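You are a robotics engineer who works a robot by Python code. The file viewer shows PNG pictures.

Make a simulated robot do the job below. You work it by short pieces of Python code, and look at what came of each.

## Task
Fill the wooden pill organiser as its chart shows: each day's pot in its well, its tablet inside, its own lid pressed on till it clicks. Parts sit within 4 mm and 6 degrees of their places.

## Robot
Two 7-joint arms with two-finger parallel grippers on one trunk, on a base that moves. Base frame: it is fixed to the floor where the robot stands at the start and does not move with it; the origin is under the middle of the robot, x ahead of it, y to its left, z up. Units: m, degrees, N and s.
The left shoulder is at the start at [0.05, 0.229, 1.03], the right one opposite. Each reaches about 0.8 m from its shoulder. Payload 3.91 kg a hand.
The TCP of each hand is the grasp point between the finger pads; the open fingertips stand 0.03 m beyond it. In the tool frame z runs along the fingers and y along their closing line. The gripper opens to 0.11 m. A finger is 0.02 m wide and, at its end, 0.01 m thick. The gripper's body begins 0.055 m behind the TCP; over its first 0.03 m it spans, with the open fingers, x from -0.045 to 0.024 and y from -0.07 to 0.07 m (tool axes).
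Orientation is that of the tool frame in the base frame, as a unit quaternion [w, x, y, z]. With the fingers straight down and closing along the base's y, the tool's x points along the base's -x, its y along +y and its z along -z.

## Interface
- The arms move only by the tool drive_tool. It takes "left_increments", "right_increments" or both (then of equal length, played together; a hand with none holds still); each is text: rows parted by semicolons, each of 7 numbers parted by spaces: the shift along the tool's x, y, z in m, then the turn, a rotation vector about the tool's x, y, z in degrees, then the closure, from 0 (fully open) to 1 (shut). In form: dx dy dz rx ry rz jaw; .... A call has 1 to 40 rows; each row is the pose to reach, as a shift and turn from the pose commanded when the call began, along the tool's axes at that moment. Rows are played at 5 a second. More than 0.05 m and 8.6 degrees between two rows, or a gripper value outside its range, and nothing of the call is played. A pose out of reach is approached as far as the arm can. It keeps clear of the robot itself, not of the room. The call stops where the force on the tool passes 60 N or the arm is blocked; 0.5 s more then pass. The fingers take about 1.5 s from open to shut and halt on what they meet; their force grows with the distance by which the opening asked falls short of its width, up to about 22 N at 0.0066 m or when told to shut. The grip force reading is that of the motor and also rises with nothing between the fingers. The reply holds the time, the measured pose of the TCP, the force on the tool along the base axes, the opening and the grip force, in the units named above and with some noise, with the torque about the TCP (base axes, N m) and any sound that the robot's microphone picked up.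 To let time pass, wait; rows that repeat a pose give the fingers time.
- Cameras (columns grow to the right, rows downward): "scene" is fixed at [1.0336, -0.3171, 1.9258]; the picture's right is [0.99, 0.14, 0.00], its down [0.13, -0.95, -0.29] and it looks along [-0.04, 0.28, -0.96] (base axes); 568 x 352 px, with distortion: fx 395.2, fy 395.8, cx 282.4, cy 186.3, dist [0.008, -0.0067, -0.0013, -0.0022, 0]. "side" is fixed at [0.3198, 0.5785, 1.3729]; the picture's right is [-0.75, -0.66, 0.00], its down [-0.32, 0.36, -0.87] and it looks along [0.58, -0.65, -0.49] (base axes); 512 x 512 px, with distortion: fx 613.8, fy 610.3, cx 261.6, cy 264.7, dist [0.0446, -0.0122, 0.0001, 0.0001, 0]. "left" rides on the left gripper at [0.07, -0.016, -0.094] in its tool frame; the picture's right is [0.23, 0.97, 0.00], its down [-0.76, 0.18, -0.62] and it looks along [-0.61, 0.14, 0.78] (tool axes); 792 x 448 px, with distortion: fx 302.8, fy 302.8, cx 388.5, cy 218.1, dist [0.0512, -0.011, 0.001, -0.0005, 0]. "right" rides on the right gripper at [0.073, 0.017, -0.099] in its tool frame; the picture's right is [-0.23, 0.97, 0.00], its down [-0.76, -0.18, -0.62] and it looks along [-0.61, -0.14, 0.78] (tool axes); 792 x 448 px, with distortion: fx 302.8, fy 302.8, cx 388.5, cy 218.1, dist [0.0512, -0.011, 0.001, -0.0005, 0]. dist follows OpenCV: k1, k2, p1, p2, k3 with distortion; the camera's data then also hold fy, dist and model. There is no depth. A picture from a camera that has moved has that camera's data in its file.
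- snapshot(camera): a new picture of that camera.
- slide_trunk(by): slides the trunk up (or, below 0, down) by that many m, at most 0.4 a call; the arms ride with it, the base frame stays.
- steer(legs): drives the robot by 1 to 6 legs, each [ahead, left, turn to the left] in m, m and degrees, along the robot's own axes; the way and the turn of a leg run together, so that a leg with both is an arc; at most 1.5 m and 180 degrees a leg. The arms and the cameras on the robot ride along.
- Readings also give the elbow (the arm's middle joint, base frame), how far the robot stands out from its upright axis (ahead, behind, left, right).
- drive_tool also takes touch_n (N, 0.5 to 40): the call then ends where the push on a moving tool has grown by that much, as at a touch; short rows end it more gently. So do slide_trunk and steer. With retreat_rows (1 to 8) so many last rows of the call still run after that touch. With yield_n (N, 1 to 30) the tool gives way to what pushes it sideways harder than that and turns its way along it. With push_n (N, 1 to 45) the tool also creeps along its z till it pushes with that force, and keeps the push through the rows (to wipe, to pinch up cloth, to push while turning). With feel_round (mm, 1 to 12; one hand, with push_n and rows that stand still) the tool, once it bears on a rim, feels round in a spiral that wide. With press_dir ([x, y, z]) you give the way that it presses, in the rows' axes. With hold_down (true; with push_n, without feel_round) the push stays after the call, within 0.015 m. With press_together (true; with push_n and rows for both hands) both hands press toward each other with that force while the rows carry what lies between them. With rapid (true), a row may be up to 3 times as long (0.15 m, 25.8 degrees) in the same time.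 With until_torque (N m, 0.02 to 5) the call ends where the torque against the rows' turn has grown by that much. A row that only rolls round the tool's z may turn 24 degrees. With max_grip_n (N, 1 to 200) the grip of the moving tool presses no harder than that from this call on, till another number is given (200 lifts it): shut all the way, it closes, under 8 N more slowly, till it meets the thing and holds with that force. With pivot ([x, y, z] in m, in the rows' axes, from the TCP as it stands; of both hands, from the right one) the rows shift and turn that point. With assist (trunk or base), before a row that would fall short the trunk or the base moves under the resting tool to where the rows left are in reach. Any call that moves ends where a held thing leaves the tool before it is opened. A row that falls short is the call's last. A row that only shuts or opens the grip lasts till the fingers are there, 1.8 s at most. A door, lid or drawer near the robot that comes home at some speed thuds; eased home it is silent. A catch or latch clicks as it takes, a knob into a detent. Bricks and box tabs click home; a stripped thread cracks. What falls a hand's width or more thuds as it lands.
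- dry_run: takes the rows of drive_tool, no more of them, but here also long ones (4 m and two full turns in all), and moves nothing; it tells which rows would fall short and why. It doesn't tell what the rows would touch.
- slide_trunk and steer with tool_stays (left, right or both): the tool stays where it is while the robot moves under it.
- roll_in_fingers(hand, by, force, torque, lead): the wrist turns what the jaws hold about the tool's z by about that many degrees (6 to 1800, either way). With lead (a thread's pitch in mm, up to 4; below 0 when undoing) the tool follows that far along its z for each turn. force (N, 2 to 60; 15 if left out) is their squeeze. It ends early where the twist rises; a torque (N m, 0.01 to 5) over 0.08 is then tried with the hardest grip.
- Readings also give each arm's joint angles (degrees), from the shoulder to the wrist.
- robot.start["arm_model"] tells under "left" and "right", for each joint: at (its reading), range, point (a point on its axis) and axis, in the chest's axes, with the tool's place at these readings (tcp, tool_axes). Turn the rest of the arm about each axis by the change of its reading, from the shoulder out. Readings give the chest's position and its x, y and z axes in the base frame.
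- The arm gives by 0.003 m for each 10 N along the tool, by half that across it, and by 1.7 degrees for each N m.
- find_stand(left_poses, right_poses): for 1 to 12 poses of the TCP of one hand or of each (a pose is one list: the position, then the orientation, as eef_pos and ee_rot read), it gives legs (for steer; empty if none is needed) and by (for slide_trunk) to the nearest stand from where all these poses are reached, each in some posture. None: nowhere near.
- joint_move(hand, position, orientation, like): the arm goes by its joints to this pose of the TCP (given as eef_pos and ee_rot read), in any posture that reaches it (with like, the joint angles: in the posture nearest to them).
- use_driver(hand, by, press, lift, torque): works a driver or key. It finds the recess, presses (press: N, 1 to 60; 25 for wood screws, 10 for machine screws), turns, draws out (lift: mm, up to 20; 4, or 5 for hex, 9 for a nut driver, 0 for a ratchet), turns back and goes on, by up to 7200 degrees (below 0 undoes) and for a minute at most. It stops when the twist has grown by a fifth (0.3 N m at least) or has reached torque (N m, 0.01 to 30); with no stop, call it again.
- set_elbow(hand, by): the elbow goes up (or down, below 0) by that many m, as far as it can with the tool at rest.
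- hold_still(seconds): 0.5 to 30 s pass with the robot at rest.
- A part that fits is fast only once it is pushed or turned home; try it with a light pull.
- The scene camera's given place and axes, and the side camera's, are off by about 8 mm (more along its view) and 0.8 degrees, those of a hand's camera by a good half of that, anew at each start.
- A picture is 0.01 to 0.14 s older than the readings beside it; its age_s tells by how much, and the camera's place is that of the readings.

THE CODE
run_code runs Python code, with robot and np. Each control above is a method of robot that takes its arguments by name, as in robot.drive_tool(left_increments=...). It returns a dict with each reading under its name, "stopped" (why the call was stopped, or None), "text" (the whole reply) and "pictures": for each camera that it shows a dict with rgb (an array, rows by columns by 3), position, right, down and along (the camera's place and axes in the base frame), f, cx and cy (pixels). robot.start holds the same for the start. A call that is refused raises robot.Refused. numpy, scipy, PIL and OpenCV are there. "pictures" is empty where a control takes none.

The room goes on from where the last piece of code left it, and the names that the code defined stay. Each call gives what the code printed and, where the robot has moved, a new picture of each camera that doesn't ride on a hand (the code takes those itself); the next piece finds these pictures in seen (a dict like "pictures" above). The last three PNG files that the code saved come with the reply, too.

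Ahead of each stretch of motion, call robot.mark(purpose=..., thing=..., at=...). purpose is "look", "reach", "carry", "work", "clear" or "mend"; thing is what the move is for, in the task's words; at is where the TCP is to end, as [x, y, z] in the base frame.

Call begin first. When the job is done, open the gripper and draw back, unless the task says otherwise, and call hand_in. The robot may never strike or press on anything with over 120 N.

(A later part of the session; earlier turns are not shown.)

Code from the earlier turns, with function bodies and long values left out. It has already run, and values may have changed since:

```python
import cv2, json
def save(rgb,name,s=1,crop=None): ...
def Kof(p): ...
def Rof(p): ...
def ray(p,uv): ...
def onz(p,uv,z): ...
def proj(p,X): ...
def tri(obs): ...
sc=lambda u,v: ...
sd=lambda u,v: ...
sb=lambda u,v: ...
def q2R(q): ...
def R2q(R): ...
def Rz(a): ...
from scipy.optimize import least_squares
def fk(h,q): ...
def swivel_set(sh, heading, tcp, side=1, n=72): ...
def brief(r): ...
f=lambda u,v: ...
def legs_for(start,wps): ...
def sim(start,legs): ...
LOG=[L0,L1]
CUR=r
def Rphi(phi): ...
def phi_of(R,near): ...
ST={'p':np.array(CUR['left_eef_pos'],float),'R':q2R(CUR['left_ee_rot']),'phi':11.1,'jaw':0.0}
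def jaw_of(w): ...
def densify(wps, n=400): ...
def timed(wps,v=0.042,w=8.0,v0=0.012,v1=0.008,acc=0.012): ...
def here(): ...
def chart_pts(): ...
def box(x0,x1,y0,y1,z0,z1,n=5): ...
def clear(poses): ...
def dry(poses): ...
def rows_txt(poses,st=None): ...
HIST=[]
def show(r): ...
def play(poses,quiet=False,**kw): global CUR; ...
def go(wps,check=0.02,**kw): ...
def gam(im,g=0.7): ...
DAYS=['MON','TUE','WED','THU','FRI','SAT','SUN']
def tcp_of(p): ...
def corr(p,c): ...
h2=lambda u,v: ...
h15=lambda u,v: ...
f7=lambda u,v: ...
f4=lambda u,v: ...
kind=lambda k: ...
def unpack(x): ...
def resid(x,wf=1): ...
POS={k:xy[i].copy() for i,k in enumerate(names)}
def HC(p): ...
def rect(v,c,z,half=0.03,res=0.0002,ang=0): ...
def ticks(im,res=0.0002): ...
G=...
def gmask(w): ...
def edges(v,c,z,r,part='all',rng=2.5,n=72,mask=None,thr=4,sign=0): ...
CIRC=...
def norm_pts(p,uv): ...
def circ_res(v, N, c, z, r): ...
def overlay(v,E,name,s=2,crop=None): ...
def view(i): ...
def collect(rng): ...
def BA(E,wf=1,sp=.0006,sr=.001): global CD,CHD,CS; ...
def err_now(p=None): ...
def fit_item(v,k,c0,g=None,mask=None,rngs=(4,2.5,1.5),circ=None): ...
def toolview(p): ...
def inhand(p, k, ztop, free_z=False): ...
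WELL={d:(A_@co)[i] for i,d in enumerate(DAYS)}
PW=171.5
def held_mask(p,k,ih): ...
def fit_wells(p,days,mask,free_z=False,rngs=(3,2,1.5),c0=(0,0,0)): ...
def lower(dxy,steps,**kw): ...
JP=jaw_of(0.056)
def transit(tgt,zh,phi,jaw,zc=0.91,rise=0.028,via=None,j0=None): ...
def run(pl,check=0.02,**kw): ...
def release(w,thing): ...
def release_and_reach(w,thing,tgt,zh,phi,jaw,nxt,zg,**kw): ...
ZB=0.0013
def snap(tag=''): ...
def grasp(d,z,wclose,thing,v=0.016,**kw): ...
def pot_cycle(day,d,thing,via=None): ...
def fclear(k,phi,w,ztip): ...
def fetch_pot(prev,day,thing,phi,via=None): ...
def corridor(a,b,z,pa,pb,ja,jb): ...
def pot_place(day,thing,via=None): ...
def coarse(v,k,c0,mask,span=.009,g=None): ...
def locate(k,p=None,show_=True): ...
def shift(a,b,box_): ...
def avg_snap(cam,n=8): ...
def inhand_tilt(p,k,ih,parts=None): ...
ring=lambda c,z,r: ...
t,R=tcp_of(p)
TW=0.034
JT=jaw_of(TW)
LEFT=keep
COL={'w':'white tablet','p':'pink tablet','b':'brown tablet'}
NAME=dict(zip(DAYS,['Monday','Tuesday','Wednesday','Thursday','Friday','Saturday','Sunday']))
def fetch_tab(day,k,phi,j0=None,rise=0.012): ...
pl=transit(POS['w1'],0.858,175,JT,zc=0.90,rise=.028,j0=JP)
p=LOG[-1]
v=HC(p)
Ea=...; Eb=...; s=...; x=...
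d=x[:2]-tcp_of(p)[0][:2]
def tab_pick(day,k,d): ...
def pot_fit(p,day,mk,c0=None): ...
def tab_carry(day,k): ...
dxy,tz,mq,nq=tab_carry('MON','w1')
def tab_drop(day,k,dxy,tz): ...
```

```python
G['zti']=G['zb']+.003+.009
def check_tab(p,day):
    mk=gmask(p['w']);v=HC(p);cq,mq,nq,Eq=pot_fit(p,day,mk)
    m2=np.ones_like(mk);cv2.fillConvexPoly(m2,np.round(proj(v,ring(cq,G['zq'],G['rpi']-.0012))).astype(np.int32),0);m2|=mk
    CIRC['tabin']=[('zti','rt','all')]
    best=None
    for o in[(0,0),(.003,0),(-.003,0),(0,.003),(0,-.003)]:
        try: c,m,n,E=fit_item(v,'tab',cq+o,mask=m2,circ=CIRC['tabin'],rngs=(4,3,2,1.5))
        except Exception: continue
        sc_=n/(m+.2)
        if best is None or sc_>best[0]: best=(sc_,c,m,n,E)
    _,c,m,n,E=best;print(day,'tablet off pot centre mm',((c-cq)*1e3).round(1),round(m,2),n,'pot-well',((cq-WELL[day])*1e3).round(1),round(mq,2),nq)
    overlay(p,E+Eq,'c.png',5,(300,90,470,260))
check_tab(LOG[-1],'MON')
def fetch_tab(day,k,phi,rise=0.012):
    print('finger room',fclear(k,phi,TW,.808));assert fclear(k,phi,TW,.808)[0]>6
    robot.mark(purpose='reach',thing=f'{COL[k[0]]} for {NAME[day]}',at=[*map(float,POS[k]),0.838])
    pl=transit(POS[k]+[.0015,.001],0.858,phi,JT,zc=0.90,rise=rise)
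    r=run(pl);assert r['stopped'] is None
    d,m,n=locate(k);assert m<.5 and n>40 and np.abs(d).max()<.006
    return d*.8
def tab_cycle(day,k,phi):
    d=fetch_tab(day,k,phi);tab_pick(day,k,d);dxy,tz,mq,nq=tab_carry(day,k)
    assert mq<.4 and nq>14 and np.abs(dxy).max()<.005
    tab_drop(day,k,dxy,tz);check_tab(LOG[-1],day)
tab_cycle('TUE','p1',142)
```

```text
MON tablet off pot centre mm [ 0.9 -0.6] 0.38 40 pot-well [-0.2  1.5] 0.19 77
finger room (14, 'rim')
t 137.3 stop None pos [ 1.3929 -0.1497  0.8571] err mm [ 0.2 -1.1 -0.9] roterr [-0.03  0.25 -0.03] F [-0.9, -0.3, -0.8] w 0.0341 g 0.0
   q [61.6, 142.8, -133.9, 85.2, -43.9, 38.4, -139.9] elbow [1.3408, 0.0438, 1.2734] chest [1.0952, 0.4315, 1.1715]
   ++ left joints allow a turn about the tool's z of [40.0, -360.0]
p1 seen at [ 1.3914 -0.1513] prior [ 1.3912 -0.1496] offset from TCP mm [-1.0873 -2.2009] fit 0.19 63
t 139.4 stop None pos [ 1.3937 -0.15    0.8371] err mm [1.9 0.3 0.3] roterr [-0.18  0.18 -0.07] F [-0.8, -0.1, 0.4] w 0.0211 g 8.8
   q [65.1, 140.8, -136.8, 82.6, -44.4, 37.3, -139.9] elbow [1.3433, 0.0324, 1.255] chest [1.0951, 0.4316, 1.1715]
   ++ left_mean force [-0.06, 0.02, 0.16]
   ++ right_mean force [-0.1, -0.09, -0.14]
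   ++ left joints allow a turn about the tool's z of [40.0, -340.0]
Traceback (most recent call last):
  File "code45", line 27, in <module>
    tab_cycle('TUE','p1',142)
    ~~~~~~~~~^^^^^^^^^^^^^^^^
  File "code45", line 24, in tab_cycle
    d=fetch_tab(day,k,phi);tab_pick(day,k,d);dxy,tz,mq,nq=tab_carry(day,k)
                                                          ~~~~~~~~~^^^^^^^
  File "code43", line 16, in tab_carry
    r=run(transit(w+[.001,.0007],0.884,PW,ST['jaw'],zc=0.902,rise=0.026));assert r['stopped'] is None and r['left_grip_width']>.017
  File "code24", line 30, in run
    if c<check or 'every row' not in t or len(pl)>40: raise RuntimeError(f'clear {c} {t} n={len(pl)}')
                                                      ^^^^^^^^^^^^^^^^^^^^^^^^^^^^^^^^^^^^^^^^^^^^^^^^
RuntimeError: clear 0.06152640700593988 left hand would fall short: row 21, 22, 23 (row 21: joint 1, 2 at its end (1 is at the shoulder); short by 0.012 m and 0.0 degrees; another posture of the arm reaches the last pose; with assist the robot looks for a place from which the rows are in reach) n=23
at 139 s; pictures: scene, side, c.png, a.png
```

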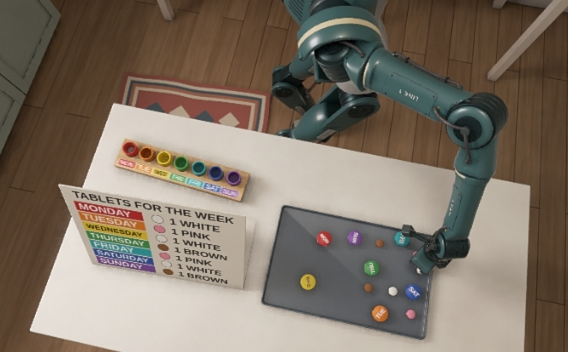

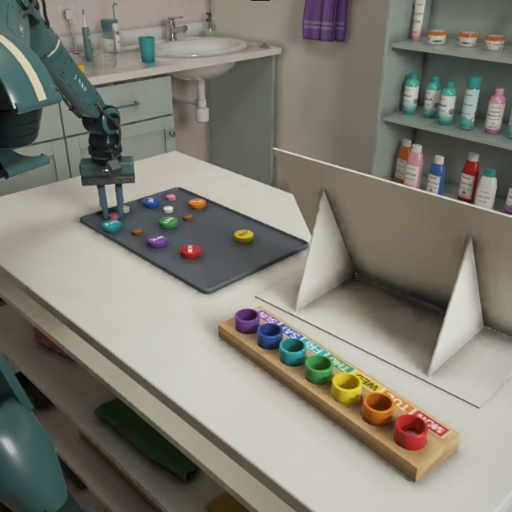

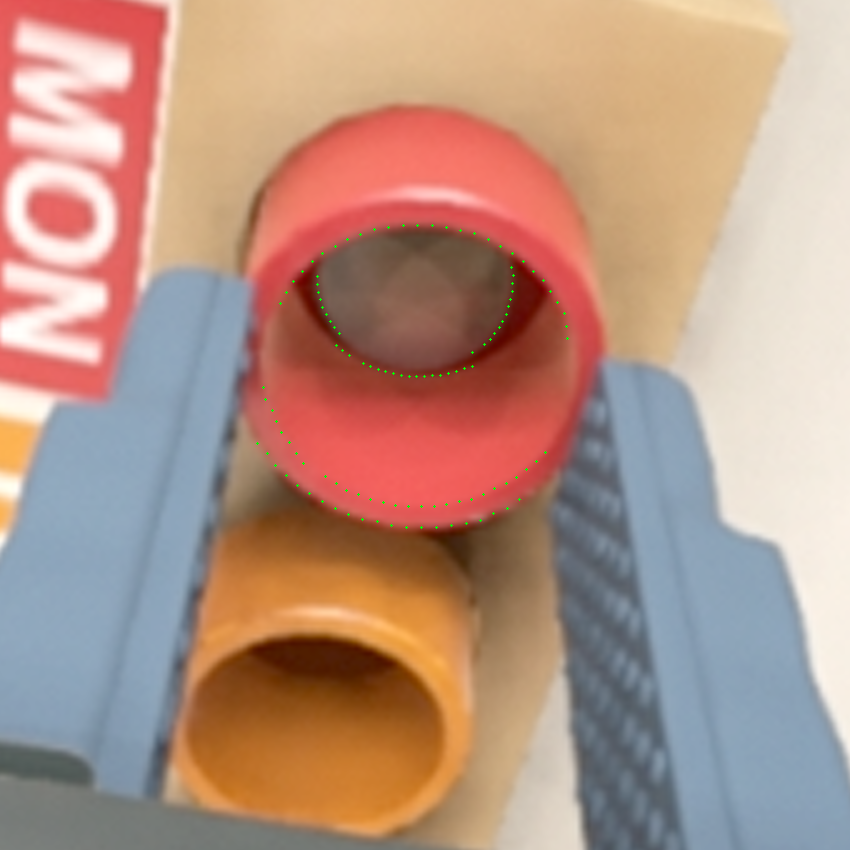

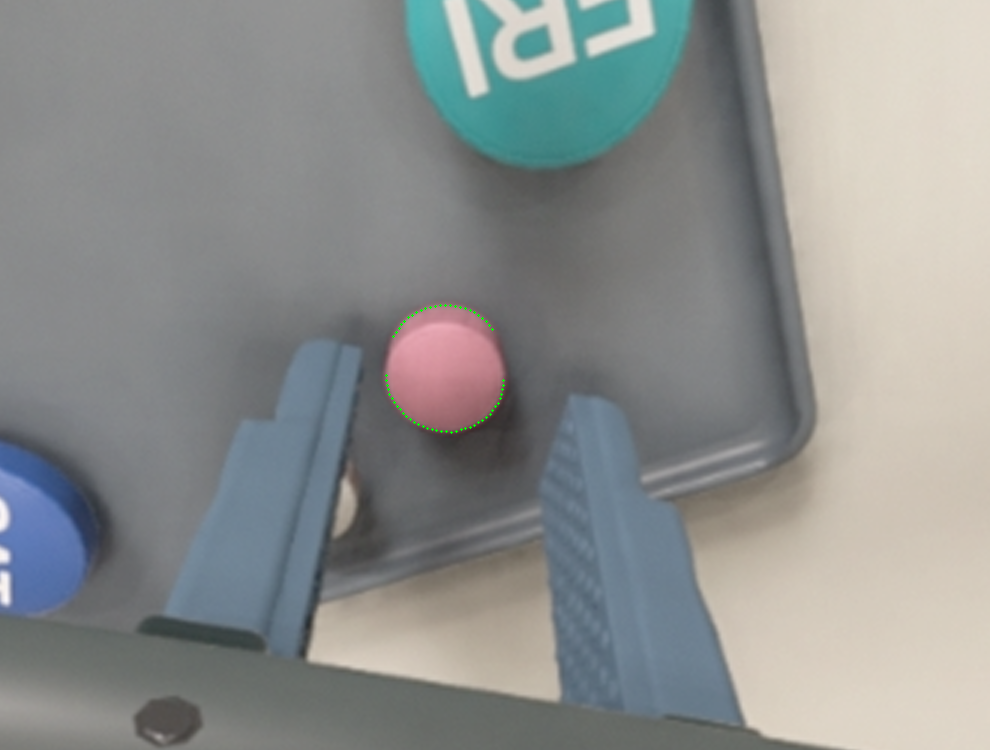

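```python
def bowed(tgt,zh,phi,jaw,bow,zc=.902,rise=.026,extra=None):
    h=here();a=np.array(h[:2]);mid=corridor(a,tgt,zc,h[3],phi,jaw,jaw)
    if bow:
        m0=np.array(mid[0]);q=(a+m0[:2])/2;u=q-np.array([1.09,.197]);u/=np.linalg.norm(u);q=q+u*bow
        mid=[[*q,zc,(h[3]+m0[3])/2,jaw]]+mid
    return transit(tgt,zh,phi,jaw,zc=zc,rise=rise,via=mid)
j=ST['jaw']
for zc in(.902,.892):
  for bow in(0,.02,.04,.06,.09,.12):
    pl=bowed(WELL['TUE'],.884,PW,j,bow,zc);print(zc,bow,len(pl),round(clear(pl),3),dry(np.vstack([pl,[*WELL['MON'],.88,PW,j]]))[:90])
```

```text
0.902 0 23 0.062 left hand would fall short: row 21, 22, 23, 24 (row 21: joint 1, 2 at its end (1 is at the
0.902 0.02 23 0.062 left hand would fall short: row 21, 22, 23, 24 (row 21: joint 1, 2 at its end (1 is at the
0.902 0.04 23 0.063 left hand would fall short: row 21, 22, 23, 24 (row 21: joint 1, 2 at its end (1 is at the
0.902 0.06 23 0.063 left hand would fall short: row 21, 22, 23, 24 (row 21: joint 1, 2 at its end (1 is at the
0.902 0.09 24 0.063 left hand would fall short: row 22, 23, 24, 25 (row 22: joint 1, 2 at its end (1 is at the
0.902 0.12 24 0.064 left hand would fall short: row 22, 23, 24, 25 (row 22: joint 1, 2 at its end (1 is at the
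0.892 0 23 0.066 left hand would fall short: row 21, 22, 23, 24 (row 21: joint 1, 2 at its end (1 is at the
0.892 0.02 23 0.066 left hand would fall short: row 21, 22, 23, 24 (row 21: joint 1, 2 at its end (1 is at the
0.892 0.04 23 0.067 left hand would fall short: row 21, 22, 23, 24 (row 21: joint 1, 2 at its end (1 is at the
0.892 0.06 23 0.068 left hand would fall short: row 21, 22, 23, 24 (row 21: joint 1, 2 at its end (1 is at the
0.892 0.09 24 0.067 left hand would fall short: row 22, 23, 24, 25 (row 22: joint 1, 2 at its end (1 is at the
0.892 0.12 24 0.068 left hand would fall short: row 22, 23, 24, 25 (row 22: joint 1, 2 at its end (1 is at the
at 139 s; pictures: scene, side
```

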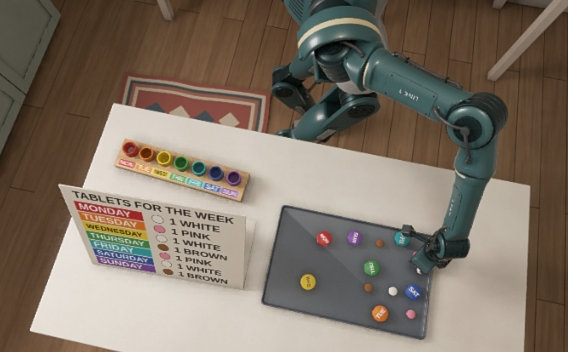

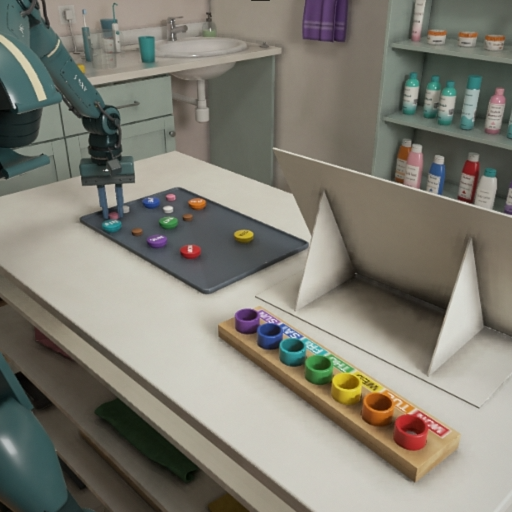

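```python
def variant(tgt,zh,phi,jaw,phs,zc=.902,rise=.026,y1=-.06,y0=-.015):
    h=here();a=np.array(h[:2]);q=(a+[1.005,y1])/2
    mid=[[*q,zc,phs[0],jaw],[1.005,y1,zc,phs[1],jaw],[.88,y0,zc,phs[2],jaw]]
    return transit(tgt,zh,phi,jaw,zc=zc,rise=rise,via=mid)
for phs in[(142,142,142),(150,155,160),(171,171,171),(190,175,171),(200,175,150),(170,150,130),(142,120,120)]:
  for y1,y0 in((-.06,-.015),(-.085,-.04),(-.03,0.02)):
    pl=variant(WELL['TUE'],.884,PW,j,phs,y1=y1,y0=y0);print(phs,y1,len(pl),round(clear(pl),3),dry(np.vstack([pl,[*WELL['MON'],.88,PW,j]]))[:90])
```

```text
(142, 142, 142) -0.06 23 0.055 left hand would fall short: row 21, 22, 23, 24 (row 21: joint 1, 2 at its end (1 is at the
(142, 142, 142) -0.085 23 0.033 left hand would fall short: row 21, 22, 23, 24 (row 21: joint 1, 2 at its end (1 is at the
(142, 142, 142) -0.03 23 0.083 left hand would fall short: row 21, 22, 23, 24 (row 21: joint 1, 2 at its end (1 is at the
(150, 155, 160) -0.06 23 0.061 left hand would fall short: row 21, 22, 23, 24 (row 21: joint 1, 2 at its end (1 is at the
(150, 155, 160) -0.085 23 0.04 left hand would fall short: row 21, 22, 23, 24 (row 21: joint 1, 2 at its end (1 is at the
(150, 155, 160) -0.03 23 0.087 left hand would fall short: row 12 (row 12: joint 2 at its end (1 is at the shoulder); sho
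(171, 171, 171) -0.06 23 0.058 left hand would fall short: row 21, 22, 23, 24 (row 21: joint 1, 2 at its end (1 is at the
(171, 171, 171) -0.085 23 0.037 left hand would fall short: row 21, 22, 23, 24 (row 21: joint 1, 2 at its end (1 is at the
(171, 171, 171) -0.03 23 0.084 left hand would fall short: row 12 (row 12: joint 2 at its end (1 is at the shoulder); sho
(190, 175, 171) -0.06 25 0.054 left hand would fall short: row 23, 24, 25, 26 (row 23: joint 1, 2 at its end (1 is at the
(190, 175, 171) -0.085 25 0.036 left hand would fall short: row 23, 24, 25, 26 (row 23: joint 1, 2 at its end (1 is at the
(190, 175, 171) -0.03 25 0.073 left hand would fall short: row 23, 24, 25, 26 (row 23: joint 1, 2 at its end (1 is at the
(200, 175, 150) -0.06 27 0.049 left hand would fall short: row 25, 26, 27, 28 (row 25: joint 1, 2 at its end (1 is at the
(200, 175, 150) -0.085 27 0.03 left hand would fall short: row 25, 26, 27, 28 (row 25: joint 1, 2 at its end (1 is at the
(200, 175, 150) -0.03 27 0.072 left hand would fall short: row 16 (row 16: joint 2 at its end (1 is at the shoulder); sho
(170, 150, 130) -0.06 24 0.052 left hand would fall short: row 22, 23, 24, 25 (row 22: joint 1, 2 at its end (1 is at the
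(170, 150, 130) -0.085 24 0.03 left hand would fall short: row 22, 23, 24, 25 (row 22: joint 1, 2 at its end (1 is at the
(170, 150, 130) -0.03 24 0.081 left hand would fall short: row 22, 23, 24, 25 (row 22: joint 1, 2 at its end (1 is at the
(142, 120, 120) -0.06 24 0.05 left hand would fall short: row 22, 23, 24, 25 (row 22: joint 1, 2 at its end (1 is at the
(142, 120, 120) -0.085 24 0.029 left hand would fall short: row 22, 23, 24, 25 (row 22: joint 1, 2 at its end (1 is at the
(142, 120, 120) -0.03 25 0.076 left hand would fall short: row 23, 24, 25, 26 (row 23: joint 1, 2 at its end (1 is at the
at 139 s; pictures: scene, side
```

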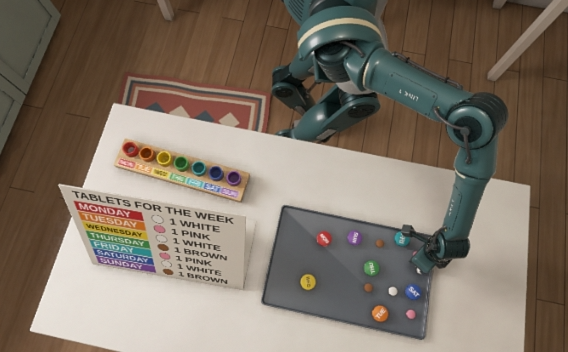

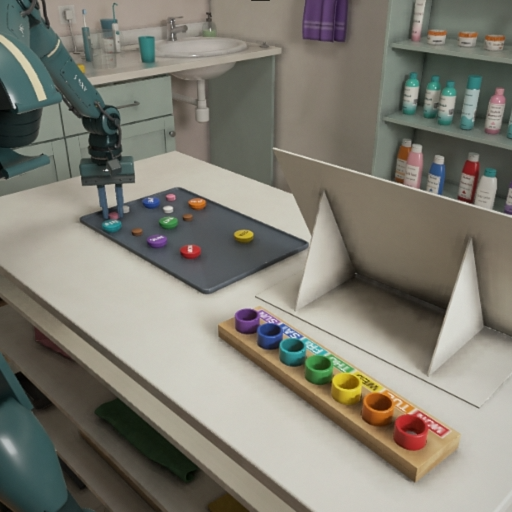

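```python
def viapath(tgt,zh,phi,jaw,pts,zc=.902,rise=.026):
    h=here();P_=np.vstack([h[:2],pts,tgt]);s=np.r_[0,np.cumsum(np.linalg.norm(np.diff(P_,axis=0),axis=1))];s/=s[-1]
    return transit(tgt,zh,phi,jaw,zc=zc,rise=rise,via=[[*q,zc,min(h[3]+(phi-h[3])*f,PW+4) if q[0]<1.04 else h[3]+(phi-h[3])*f,jaw] for q,f in zip(pts,s[1:-1])])
for pts in([(1.28,-.2),(1.13,-.18),(1.02,-.09),(.88,-.03)],[(1.3,-.24),(1.15,-.23),(1.04,-.11),(.88,-.03)],[(1.32,-.27),(1.17,-.28),(1.05,-.13),(.88,-.03)],[(1.22,-.265),(1.005,-.06),(.88,-.015)],[(1.25,-.33),(1.1,-.28),(1.04,-.12),(.88,-.03)]):
  for zc in(.902,.885):
    pl=viapath(WELL['TUE'],.884,PW,j,pts,zc);print(pts,zc,len(pl),round(clear(pl),3),dry(np.vstack([pl,[*WELL['MON'],.88,PW,j]]))[:90])
```

```text
[(1.28, -0.2), (1.13, -0.18), (1.02, -0.09), (0.88, -0.03)] 0.902 24 0.047 left hand would fall short: row 22, 23, 24, 25 (row 22: joint 1, 2 at its end (1 is at the
[(1.28, -0.2), (1.13, -0.18), (1.02, -0.09), (0.88, -0.03)] 0.885 24 0.05 left hand would fall short: row 22, 23, 24, 25 (row 22: joint 1, 2 at its end (1 is at the
[(1.3, -0.24), (1.15, -0.23), (1.04, -0.11), (0.88, -0.03)] 0.902 25 0.042 left hand would fall short: row 23, 24, 25, 26 (row 23: joint 1, 2 at its end (1 is at the
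[(1.3, -0.24), (1.15, -0.23), (1.04, -0.11), (0.88, -0.03)] 0.885 25 0.044 every row is in reach
[(1.32, -0.27), (1.17, -0.28), (1.05, -0.13), (0.88, -0.03)] 0.902 27 0.032 every row is in reach
[(1.32, -0.27), (1.17, -0.28), (1.05, -0.13), (0.88, -0.03)] 0.885 26 0.041 every row is in reach
[(1.22, -0.265), (1.005, -0.06), (0.88, -0.015)] 0.902 26 0.052 left hand would fall short: row 24, 25, 26, 27 (row 24: joint 1, 2 at its end (1 is at the
[(1.22, -0.265), (1.005, -0.06), (0.88, -0.015)] 0.885 25 0.058 every row is in reach
[(1.25, -0.33), (1.1, -0.28), (1.04, -0.12), (0.88, -0.03)] 0.902 28 0.019 every row is in reach
[(1.25, -0.33), (1.1, -0.28), (1.04, -0.12), (0.88, -0.03)] 0.885 28 0.021 every row is in reach
at 139 s; pictures: scene, side
```

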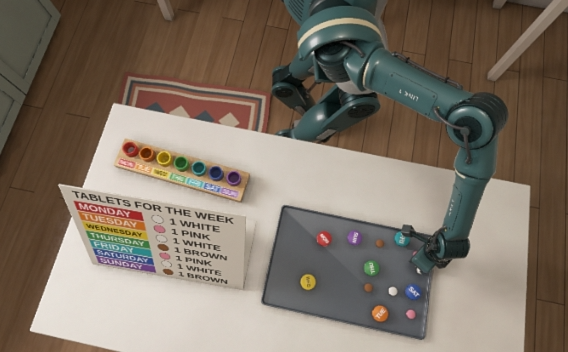

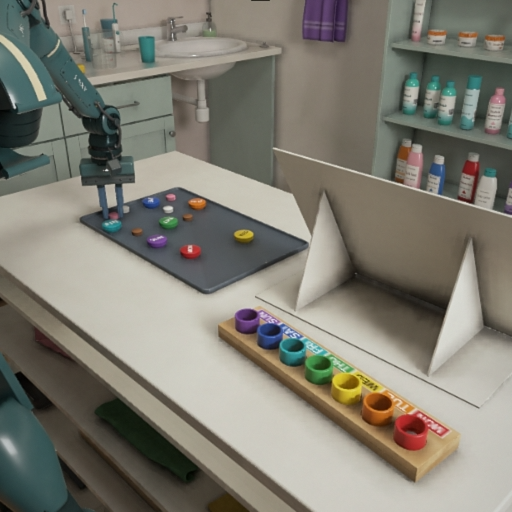

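```python
SH=np.array([1.09,.197])
def arc_path(tgt,zh,phi,jaw,rad,zt_,zc,rise,dz=0):
    # from the tray to a well: low over the tray, on an arc of at least that radius about the shoulder
    h=here();a=np.array(h[:2]);pts=[];e=np.array([1.015,-.08])
    for f in(.36,.7):
        q=a+(e-a)*f;u=q-SH;L=np.linalg.norm(u);rr=rad if f<.5 else min(rad,(rad+.30)/2+.02)
        if np.linalg.norm(e-a)>.15 or f>.5 and np.linalg.norm(e-a)>.09: pts.append([*(SH+u/L*max(L,rr)),zt_+dz])
    pts+=[[*e,zt_+.006+dz]]
    if tgt[0]<.84: pts+=[[.905,-.03,zc-.002]]
    P_=np.vstack([a,np.array(pts)[:,:2],tgt]);s=np.r_[0,np.cumsum(np.linalg.norm(np.diff(P_,axis=0),axis=1))]
    se=s[-2] if tgt[0]<.84 else s[-1];sc_=s[1+[i for i,q in enumerate(pts) if q[0]==e[0]][0]]
    ph=[h[3]+(phi-h[3])*min(1,x/(sc_ if h[3]>phi else se)) for x in s[1:-1]]
    u1=P_[1]-a;u1/=np.linalg.norm(u1);u2=P_[-2]-tgt;d2=np.linalg.norm(u2);u2/=d2
    W=[h,[*(a+u1*.001),h[2]+rise,h[3],jaw]]+[[*q,f,jaw] for q,f in zip(pts,ph)]
    if d2>.06: W.append([*(tgt+u2*.035),zc-.003,phi,jaw])
    W.append([*tgt,zh,phi,jaw])
    return timed(W,v=0.046,v0=.008,v1=.003,acc=.009)
def carry_plan(tgt,zh,phi,zt_,zc,rise):
    j=ST['jaw'];fallback=None
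    for rad in(0,.37,.40,.43,.46,.49):
        pl=arc_path(tgt,zh,phi,j,rad,zt_,zc,rise)
        if clear(pl)<.025 or 'every' not in dry(pl): continue
        if fallback is None: fallback=pl
        tail=[[*WELL['MON'],.89,phi,j]]
        if 'every' in dry(np.vstack([pl,tail])) and 'every' in dry(np.vstack([arc_path(tgt,zh,phi,j,rad,zt_,zc,rise,.012),tail])): print('arc',rad,len(pl),round(clear(pl),3));return pl
    print('no arc with margin');assert tgt[0]>.7 and fallback is not None;return fallback
def tab_carry(day,k):
    w=WELL[day];pl=carry_plan(w+[.001,.0007],0.884,PW,.868,.898,.02)
    robot.mark(purpose='carry',thing=f'{COL[k[0]]} for {NAME[day]}',at=[*map(float,w),0.878])
    r=run(pl);assert r['stopped'] is None and r['left_grip_width']>.017
    p=snap('t'+day);ih,m,E1=inhand(p,k,0.025,False);mk=held_mask(p,k,ih)
    cq,mq,nq,Eq=pot_fit(p,day,mk);t,R=tcp_of(p);B=t+R@(ih+[0,0,.009]);dxy=cq-B[:2]
    print('inhand',ih*1e3,round(m,2),'pot-well',(cq-w)*1e3,round(mq,2),nq,'dxy',dxy*1e3,'tip z',t[2]-.03)
    overlay(p,Eq+E1,'b.png',5,(300,90,470,260))
    return dxy,t[2]-.03,mq,nq
def tab_finish(day,k):
    dxy,tz,mq,nq=tab_carry(day,k)
    assert mq<.4 and nq>14 and np.abs(dxy).max()<.005
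    tab_drop(day,k,dxy,tz);check_tab(LOG[-1],day)
def tab_cycle(day,k,phi):
    d=fetch_tab(day,k,phi);tab_pick(day,k,d);tab_finish(day,k)
print(arc_path(WELL['TUE'],.884,PW,j,.40,.868,.898,.02).round(3))
tab_finish('TUE','p1')
```

```text
[[  1.392  -0.15    0.849 142.      0.891]
 [  1.379  -0.151   0.862 142.625   0.891]
 [  1.349  -0.153   0.865 144.313   0.891]
 [  1.31   -0.156   0.867 146.545   0.891]
 [  1.265  -0.159   0.868 149.115   0.891]
 [  1.219  -0.164   0.868 151.591   0.891]
 [  1.174  -0.168   0.868 154.089   0.891]
 [  1.128  -0.169   0.868 156.82    0.891]
 [  1.089  -0.147   0.869 159.516   0.891]
 [  1.057  -0.115   0.871 161.858   0.891]
 [  1.023  -0.085   0.873 164.229   0.891]
 [  0.984  -0.063   0.88  167.167   0.891]
 [  0.944  -0.044   0.891 170.2     0.891]
 [  0.901  -0.029   0.896 171.5     0.891]
 [  0.857  -0.018   0.896 171.5     0.891]
 [  0.812  -0.009   0.896 171.5     0.891]
 [  0.767  -0.001   0.896 171.5     0.891]
 [  0.722   0.007   0.896 171.5     0.891]
 [  0.68    0.014   0.895 171.5     0.891]
 [  0.646   0.02    0.895 171.5     0.891]
 [  0.621   0.024   0.893 171.5     0.891]
 [  0.606   0.027   0.887 171.5     0.891]
 [  0.599   0.028   0.884 171.5     0.891]]
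no arc with margin
Traceback (most recent call last):
  File "code49", line 44, in <module>
    tab_finish('TUE','p1')
    ~~~~~~~~~~^^^^^^^^^^^^
  File "code49", line 38, in tab_finish
    dxy,tz,mq,nq=tab_carry(day,k)
                 ~~~~~~~~~^^^^^^^
  File "code49", line 29, in tab_carry
    w=WELL[day];pl=carry_plan(w+[.001,.0007],0.884,PW,.868,.898,.02)
                   ~~~~~~~~~~^^^^^^^^^^^^^^^^^^^^^^^^^^^^^^^^^^^^^^^
  File "code49", line 27, in carry_plan
    print('no arc with margin');assert tgt[0]>.7 and fallback is not None;return fallback
                                       ^^^^^^^^^^^^^^^^^^^^^^^^^^^^^^^^^^
AssertionError
at 139 s; pictures: scene, side
```

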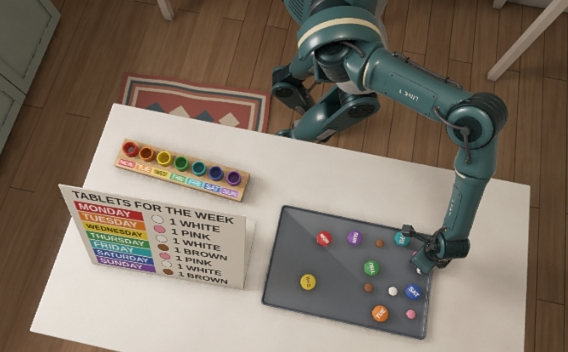

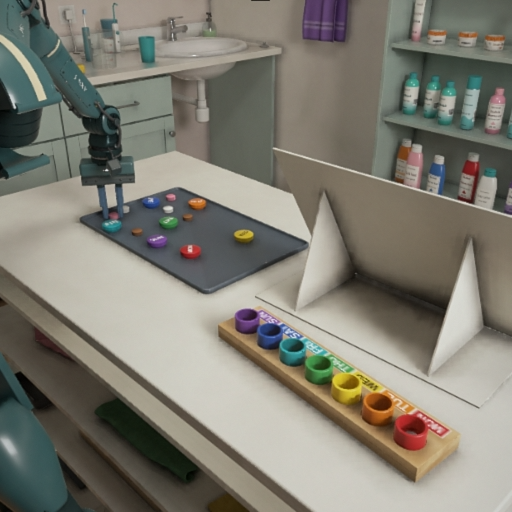

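```python
tail=[[*WELL['MON'],.89,PW,j]]
for rad in(0,.37,.40,.43,.46,.49,.52):
    print(rad,[(dz,'ok' if 'every' in (t:=dry(np.vstack([arc_path(WELL['TUE'],.884,PW,j,rad,.868,.898,.02,dz),tail]))) else t[28:48]) for dz in(-.005,0,.006,.012,.025)])
for pts in([(1.3,-.24),(1.15,-.23),(1.04,-.11),(.88,-.03)],[(1.32,-.27),(1.17,-.28),(1.05,-.13),(.88,-.03)],[(1.31,-.25),(1.16,-.26),(1.045,-.12),(.88,-.03)]):
    print(pts,[(zc,'every' in dry(np.vstack([viapath(WELL['TUE'],.884,PW,j,pts,zc),tail]))) for zc in(.87,.88,.89,.895,.90,.91,.92)])
```

```text
0 [(-0.005, 'row 21, 22, 23, 24 ('), (0, 'row 21, 22, 23, 24 ('), (0.006, 'row 21, 22, 23, 24 ('), (0.012, 'row 21, 22, 23, 24 ('), (0.025, 'row 21, 22, 23, 24 (')]
0.37 [(-0.005, 'row 21, 22, 23, 24 ('), (0, 'row 21, 22, 23, 24 ('), (0.006, 'row 21, 22, 23, 24 ('), (0.012, 'row 21, 22, 23, 24 ('), (0.025, 'row 21, 22, 23, 24 (')]
0.4 [(-0.005, 'row 21, 22, 23, 24 ('), (0, 'row 21, 22, 23, 24 ('), (0.006, 'row 21, 22, 23, 24 ('), (0.012, 'row 21, 22, 23, 24 ('), (0.025, 'row 21, 22, 23, 24 (')]
0.43 [(-0.005, 'row 22, 23, 24, 25 ('), (0, 'ok'), (0.006, 'row 22, 23, 24, 25 ('), (0.012, 'row 22, 23, 24, 25 ('), (0.025, 'row 22, 23, 24, 25 (')]
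0.46 [(-0.005, 'row 22, 23, 24, 25 ('), (0, 'row 22, 23, 24, 25 ('), (0.006, 'row 22, 23, 24, 25 ('), (0.012, 'row 22, 23, 24, 25 ('), (0.025, 'row 22, 23, 24, 25 (')]
0.49 [(-0.005, 'ok'), (0, 'ok'), (0.006, 'ok'), (0.012, 'row 23, 24, 25, 26 ('), (0.025, 'row 23, 24, 25, 26 (')]
0.52 [(-0.005, 'ok'), (0, 'ok'), (0.006, 'ok'), (0.012, 'ok'), (0.025, 'row 24, 25, 26, 27 (')]
[(1.3, -0.24), (1.15, -0.23), (1.04, -0.11), (0.88, -0.03)] [(0.87, True), (0.88, True), (0.89, False), (0.895, False), (0.9, False), (0.91, False), (0.92, False)]
[(1.32, -0.27), (1.17, -0.28), (1.05, -0.13), (0.88, -0.03)] [(0.87, True), (0.88, True), (0.89, True), (0.895, False), (0.9, True), (0.91, False), (0.92, False)]
[(1.31, -0.25), (1.16, -0.26), (1.045, -0.12), (0.88, -0.03)] [(0.87, True), (0.88, True), (0.89, False), (0.895, True), (0.9, False), (0.91, False), (0.92, False)]
at 139 s; pictures: scene, side
```

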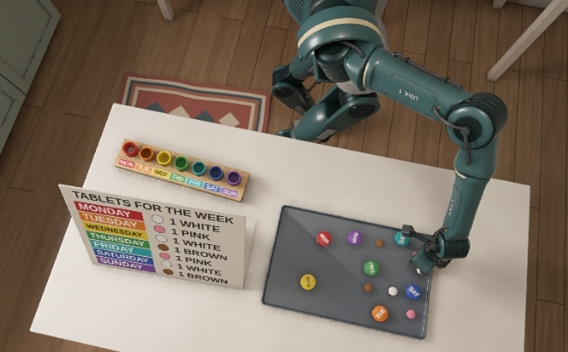

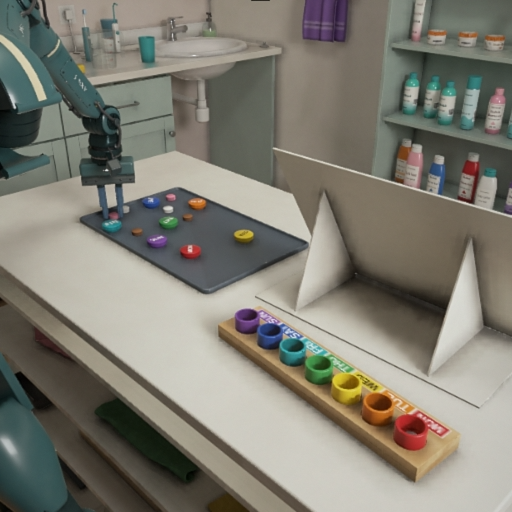

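```python
def carry_plan(tgt,zh,phi,zt_,zc,rise):
    j=ST['jaw'];fallback=None
    for rad in(0,.40,.46,.49,.52,.55):
        pl=arc_path(tgt,zh,phi,j,rad,zt_,zc,rise)
        if clear(pl)<.025 or 'every' not in dry(pl): continue
        if fallback is None: fallback=pl
        tail=[[*WELL['MON'],.89,phi,j]]
        if all('every' in dry(np.vstack([arc_path(tgt,zh,phi,j,rad,zt_,zc,rise,dz),tail])) for dz in(0,.006,.012)): print('arc',rad,len(pl),round(clear(pl),3));return pl
    print('no arc with margin');assert tgt[0]>.69 and fallback is not None;return fallback
tab_finish('TUE','p1')
```

```text
arc 0.52 26 0.039
t 145.5 stop None pos [0.6017 0.029  0.8865] err mm [ 1.6 -0.2  2.5] roterr [-0.01 -0.11  0.12] F [0.7, -0.4, -0.2] w 0.021 g 8.8
   q [57.8, 35.3, -49.3, 69.1, -121.7, 98.3, 2.6] elbow [0.9009, -0.0105, 1.044] chest [1.0951, 0.4316, 1.1716]
   ++ left joints allow a turn about the tool's z of [180.0, -190.0]
inhand [ 2.1848  0.0954 25.0001] 0.09 pot-well [-1.521  -0.9192] 0.1 29 dxy [-1.2036 -1.768 ] tip z 0.8558474672293468
t 147.0 stop stopped in row 5 (left hand): the force on the tool changed by as much as was asked; the commanded pose now lies on the row's line, as far along as the tool got pos [0.5999 0.026  0.8768] err mm [0. 0. 0.] roterr [-0.01 -0.11  0.12] F [0.3, 0.9, 1.1] w 0.021 g 8.5
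   q [57.6, 34.9, -49.7, 67.4, -122.0, 97.1, 1.6] elbow [0.8967, -0.0104, 1.042] chest [1.0952, 0.4316, 1.1716]
   ++ left joints allow a turn about the tool's z of [170.0, -190.0]
   ++ stopped in row 5 (left hand) the force on the tool changed by as much as was asked; the commanded pose now lies on the row's line, as far along as the tool got
Traceback (most recent call last):
  File "code51", line 11, in <module>
    tab_finish('TUE','p1')
    ~~~~~~~~~~^^^^^^^^^^^^
  File "code49", line 40, in tab_finish
    tab_drop(day,k,dxy,tz);check_tab(LOG[-1],day)
    ~~~~~~~~^^^^^^^^^^^^^^
  File "code44", line 4, in tab_drop
    r=play(pl,touch_n=3);assert r['stopped'] is None
                                ^^^^^^^^^^^^^^^^^^^^
AssertionError
at 147 s; pictures: scene, side, b.png
```

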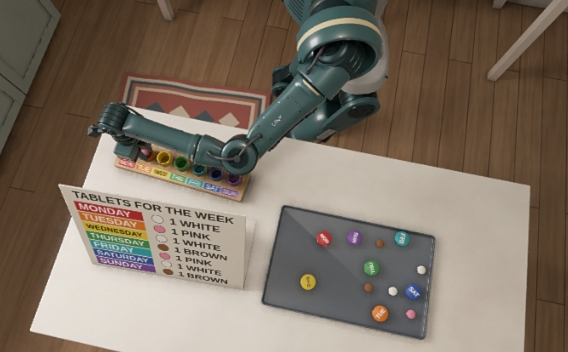

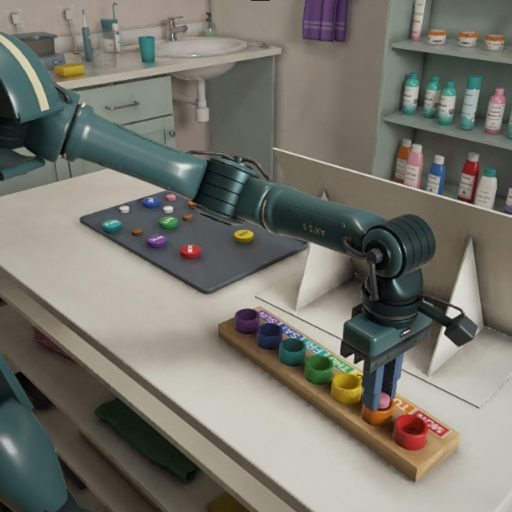

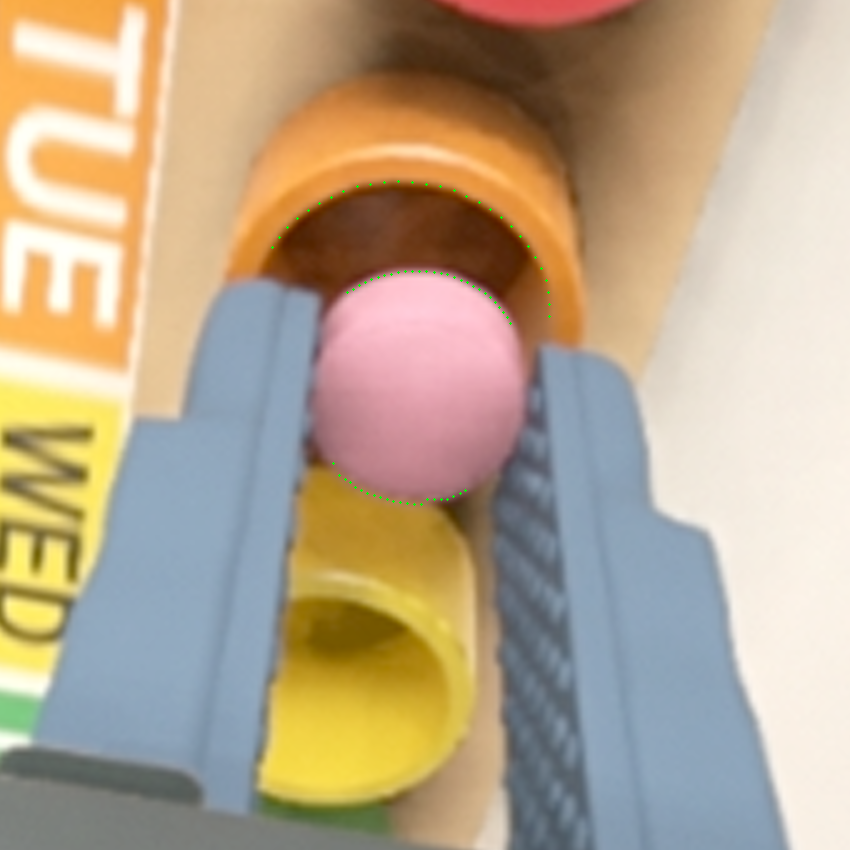

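```python
robot.mark(purpose='clear',thing='pink tablet for Tuesday',at=[float(a) for a in ST['p']+[0,0,.0015]])
h=here();h[2]+=.0015;r=play([h,[*h[:4],JT]])
p=snap('dTUE');check_tab(p,'TUE')
def tab_drop(day,k,dxy,tz):
    dz=float(np.clip(tz-G['zq']-.003,.003,.011));pl=lower(dxy*.8,np.array([.3,.4,.25,.05])*dz)
    r=play(pl,touch_n=3);assert r['stopped'] is None
    robot.mark(purpose='clear',thing=f'{COL[k[0]]} for {NAME[day]}',at=[float(a) for a in ST['p']])
    h=here();r=play([[*h[:4],JT]])
    p=snap('d'+day)
```

```text
t 147.6 stop None pos [0.5988 0.0273 0.8812] err mm [-1.1  1.3  2.9] roterr [-0.01 -0.11  0.12] F [-0.7, 0.1, -1.1] w 0.0338 g 0.1
   q [57.8, 34.9, -49.6, 67.6, -121.9, 97.4, 1.7] elbow [0.896, -0.0086, 1.0437] chest [1.0951, 0.4316, 1.1716]
   ++ left joints allow a turn about the tool's z of [180.0, -190.0]
TUE tablet off pot centre mm [-0.8 -1.2] 0.1 33 pot-well [-0.4 -0.9] 0.19 78
at 148 s; pictures: scene, side, c.png
```

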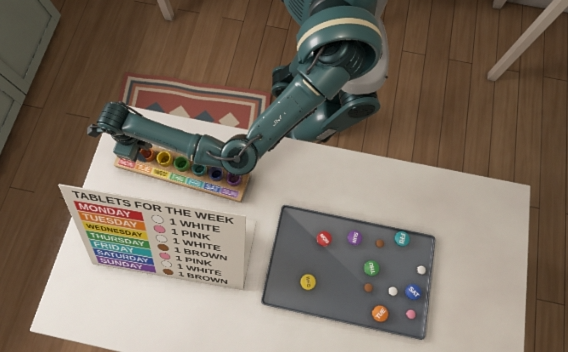

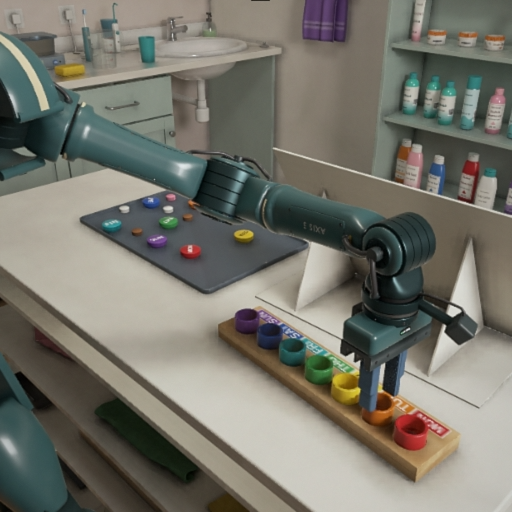

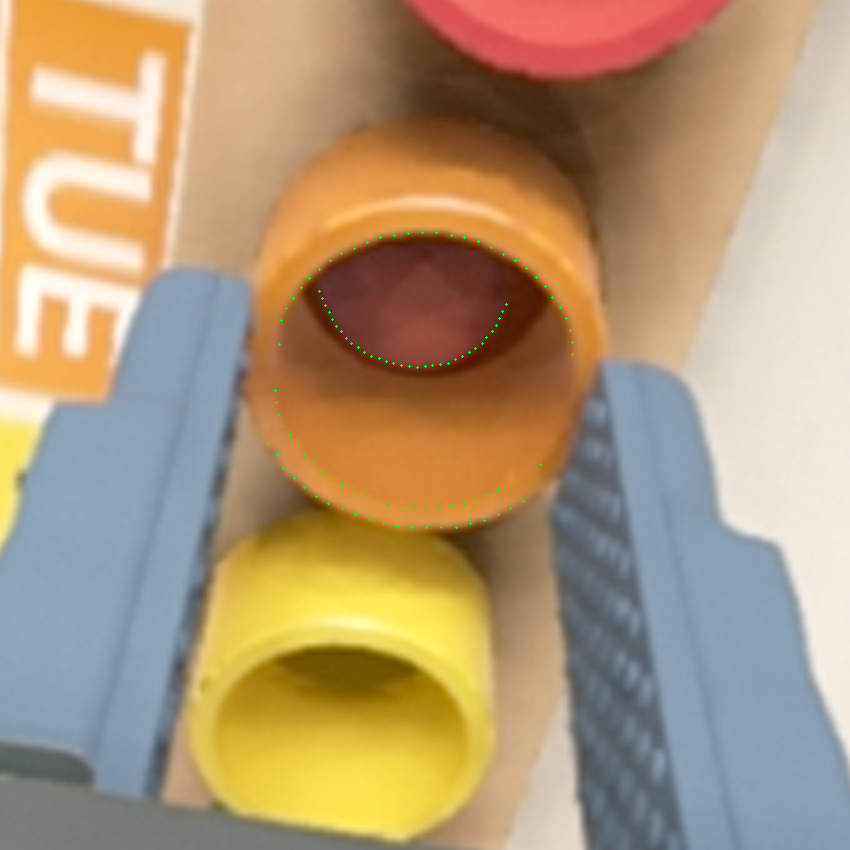

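```python
VAR={'v':1.0e-6}
def fuse(meas,rv=1.0e-6):
    k=VAR['v']/(VAR['v']+rv);ST['p']=ST['p']+k*(np.array(meas)-[0,0,ZB]-ST['p']);VAR['v']*=1-k
def play(poses,quiet=False,**kw):
    global CUR
    poses=np.array(poses,float);L=np.linalg.norm(poses[-1][:3]-ST['p'])
    r=robot.drive_tool(left_increments=rows_txt(poses),**kw);CUR=r
    q=poses[-1]
    if r['stopped'] is None and not kw.get('push_n') and not kw.get('yield_n'):
        ST.update(p=q[:3].copy(),R=Rphi(q[3]),phi=q[3],jaw=q[4]);VAR['v']+=(.001*L)**2+1e-8
        if not quiet: show(r)
        if np.linalg.norm(r['left_contact_force'])<2: fuse(r['left_eef_pos'])
    else:
        R=q2R(r['left_ee_rot']);ph=phi_of(R,q[3])
        if abs(ph-q[3])<1.0 and abs(poses[0][3]-q[3])<1e-6: ph=q[3]
        F=np.array(r['left_contact_force'])
        ST.update(p=np.array(r['left_eef_pos'],float)-[0,0,ZB]-F*[.00015,.00015,.0003],R=Rphi(ph),phi=ph,jaw=q[4]);VAR['v']=1.0e-6
        if not quiet: show(r)
    HIST.append((dict(ST),{k:v for k,v in r.items() if k!='pictures'}))
    return r
def snap(tag=''):
    s=robot.snapshot(camera='left'); p=s['pictures']['left']; p['tag']=tag; p['tcp']=np.array(CUR['left_eef_pos'],float);p['R']=q2R(CUR['left_ee_rot']);p['w']=CUR['left_grip_width']
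    p['raw']=np.array(p['position']);t,R=tcp_of(p)
    if np.linalg.norm(CUR['left_contact_force'])<2 and (not LOG or np.any(LOG[-1].get('raw',0)!=p['raw'])): fuse(t)
    p['cmd']=dict(ST);best=(t+p['tcp']+2*(ST['p']+[0,0,ZB]))/4 if np.linalg.norm(CUR['left_contact_force'])<2 else (t+p['tcp'])/2
    p['position']=p['raw']+best-t
    LOG.append(p); return p
fuse(CUR['left_eef_pos']);fuse(LOG[-1]['raw']-LOG[-1]['position']+tcp_of(LOG[-1])[0]);print(ST['p'])
tab_cycle('WED','w2',178)
```

```text
[0.5992 0.0264 0.879 ]
finger room (21, 'lidTUE')
t 152.7 stop None pos [ 1.3291 -0.2521  0.8632] err mm [-1.5  2.7  5.2] roterr [ 0.23 -0.23  0.17] F [0.9, 0.3, -0.4] w 0.0338 g 0.1
   q [68.0, 130.2, -124.4, 69.8, -51.3, 51.1, -92.0] elbow [1.3134, -0.0109, 1.2321] chest [1.0951, 0.4317, 1.1715]
   ++ left joints allow a turn about the tool's z of [80.0, -310.0]
w2 seen at [ 1.3298 -0.2562] prior [ 1.3291 -0.2558] offset from TCP mm [-0.2003 -3.323 ] fit 0.2 66
t 154.9 stop None pos [ 1.3313 -0.2552  0.8366] err mm [ 1.3  0.7 -0.2] roterr [ 0.11 -0.35  0.28] F [0.2, 0.0, 0.1] w 0.021 g 8.7
   q [72.8, 127.8, -129.5, 66.4, -51.1, 49.5, -92.9] elbow [1.3081, -0.023, 1.2122] chest [1.0951, 0.4316, 1.1715]
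   ++ left_mean force [-0.04, -0.17, -0.07]
   ++ right_mean force [0.15, 0.09, -0.19]
   ++ left joints allow a turn about the tool's z of [80.0, -310.0]
arc 0 21 0.051
t 159.5 stop None pos [0.6508 0.0204 0.8805] err mm [-0.5 -1.1 -3.5] roterr [ 0.09 -0.35 -0.1 ] F [0.1, 0.4, 0.2] w 0.021 g 9.0
   q [53.6, 45.6, -51.8, 82.8, -115.7, 96.6, 7.7] elbow [0.943, -0.0482, 1.0476] chest [1.095, 0.431, 1.1711]
   ++ left joints allow a turn about the tool's z of [180.0, -180.0]
inhand [ 1.245   0.1099 25.0003] 0.1 pot-well [1.312  0.7976] 0.08 31 dxy [1.6423 1.3655] tip z 0.8516640327497218
t 160.5 stop None pos [0.6536 0.0214 0.8806] err mm [1.2 0.  2.4] roterr [ 0.1  -0.24 -0.1 ] F [-0.2, 0.6, -0.1] w 0.021 g 8.4
   q [53.3, 45.9, -51.8, 83.5, -115.6, 96.5, 8.1] elbow [0.942, -0.0494, 1.0465] chest [1.0951, 0.431, 1.1711]
   ++ left joints allow a turn about the tool's z of [180.0, -180.0]
t 161.1 stop None pos [0.6537 0.0213 0.8806] err mm [ 1.  -0.1  2.1] roterr [ 0.1  -0.24 -0.1 ] F [-0.5, 0.4, 0.5] w 0.0342 g 0.0
   q [53.3, 45.9, -51.8, 83.5, -115.6, 96.5, 8.1] elbow [0.942, -0.0494, 1.0465] chest [1.095, 0.431, 1.1711]
   ++ left_mean force [-0.17, 0.08, 0.31]
   ++ right_mean force [-0.15, -0.18, 0.06]
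   ++ left joints allow a turn about the tool's z of [180.0, -180.0]
WED tablet off pot centre mm [2.  0.1] 0.16 35 pot-well [1.3 0.7] 0.19 82
at 161 s; pictures: scene, side, a.png, b.png, c.png
```

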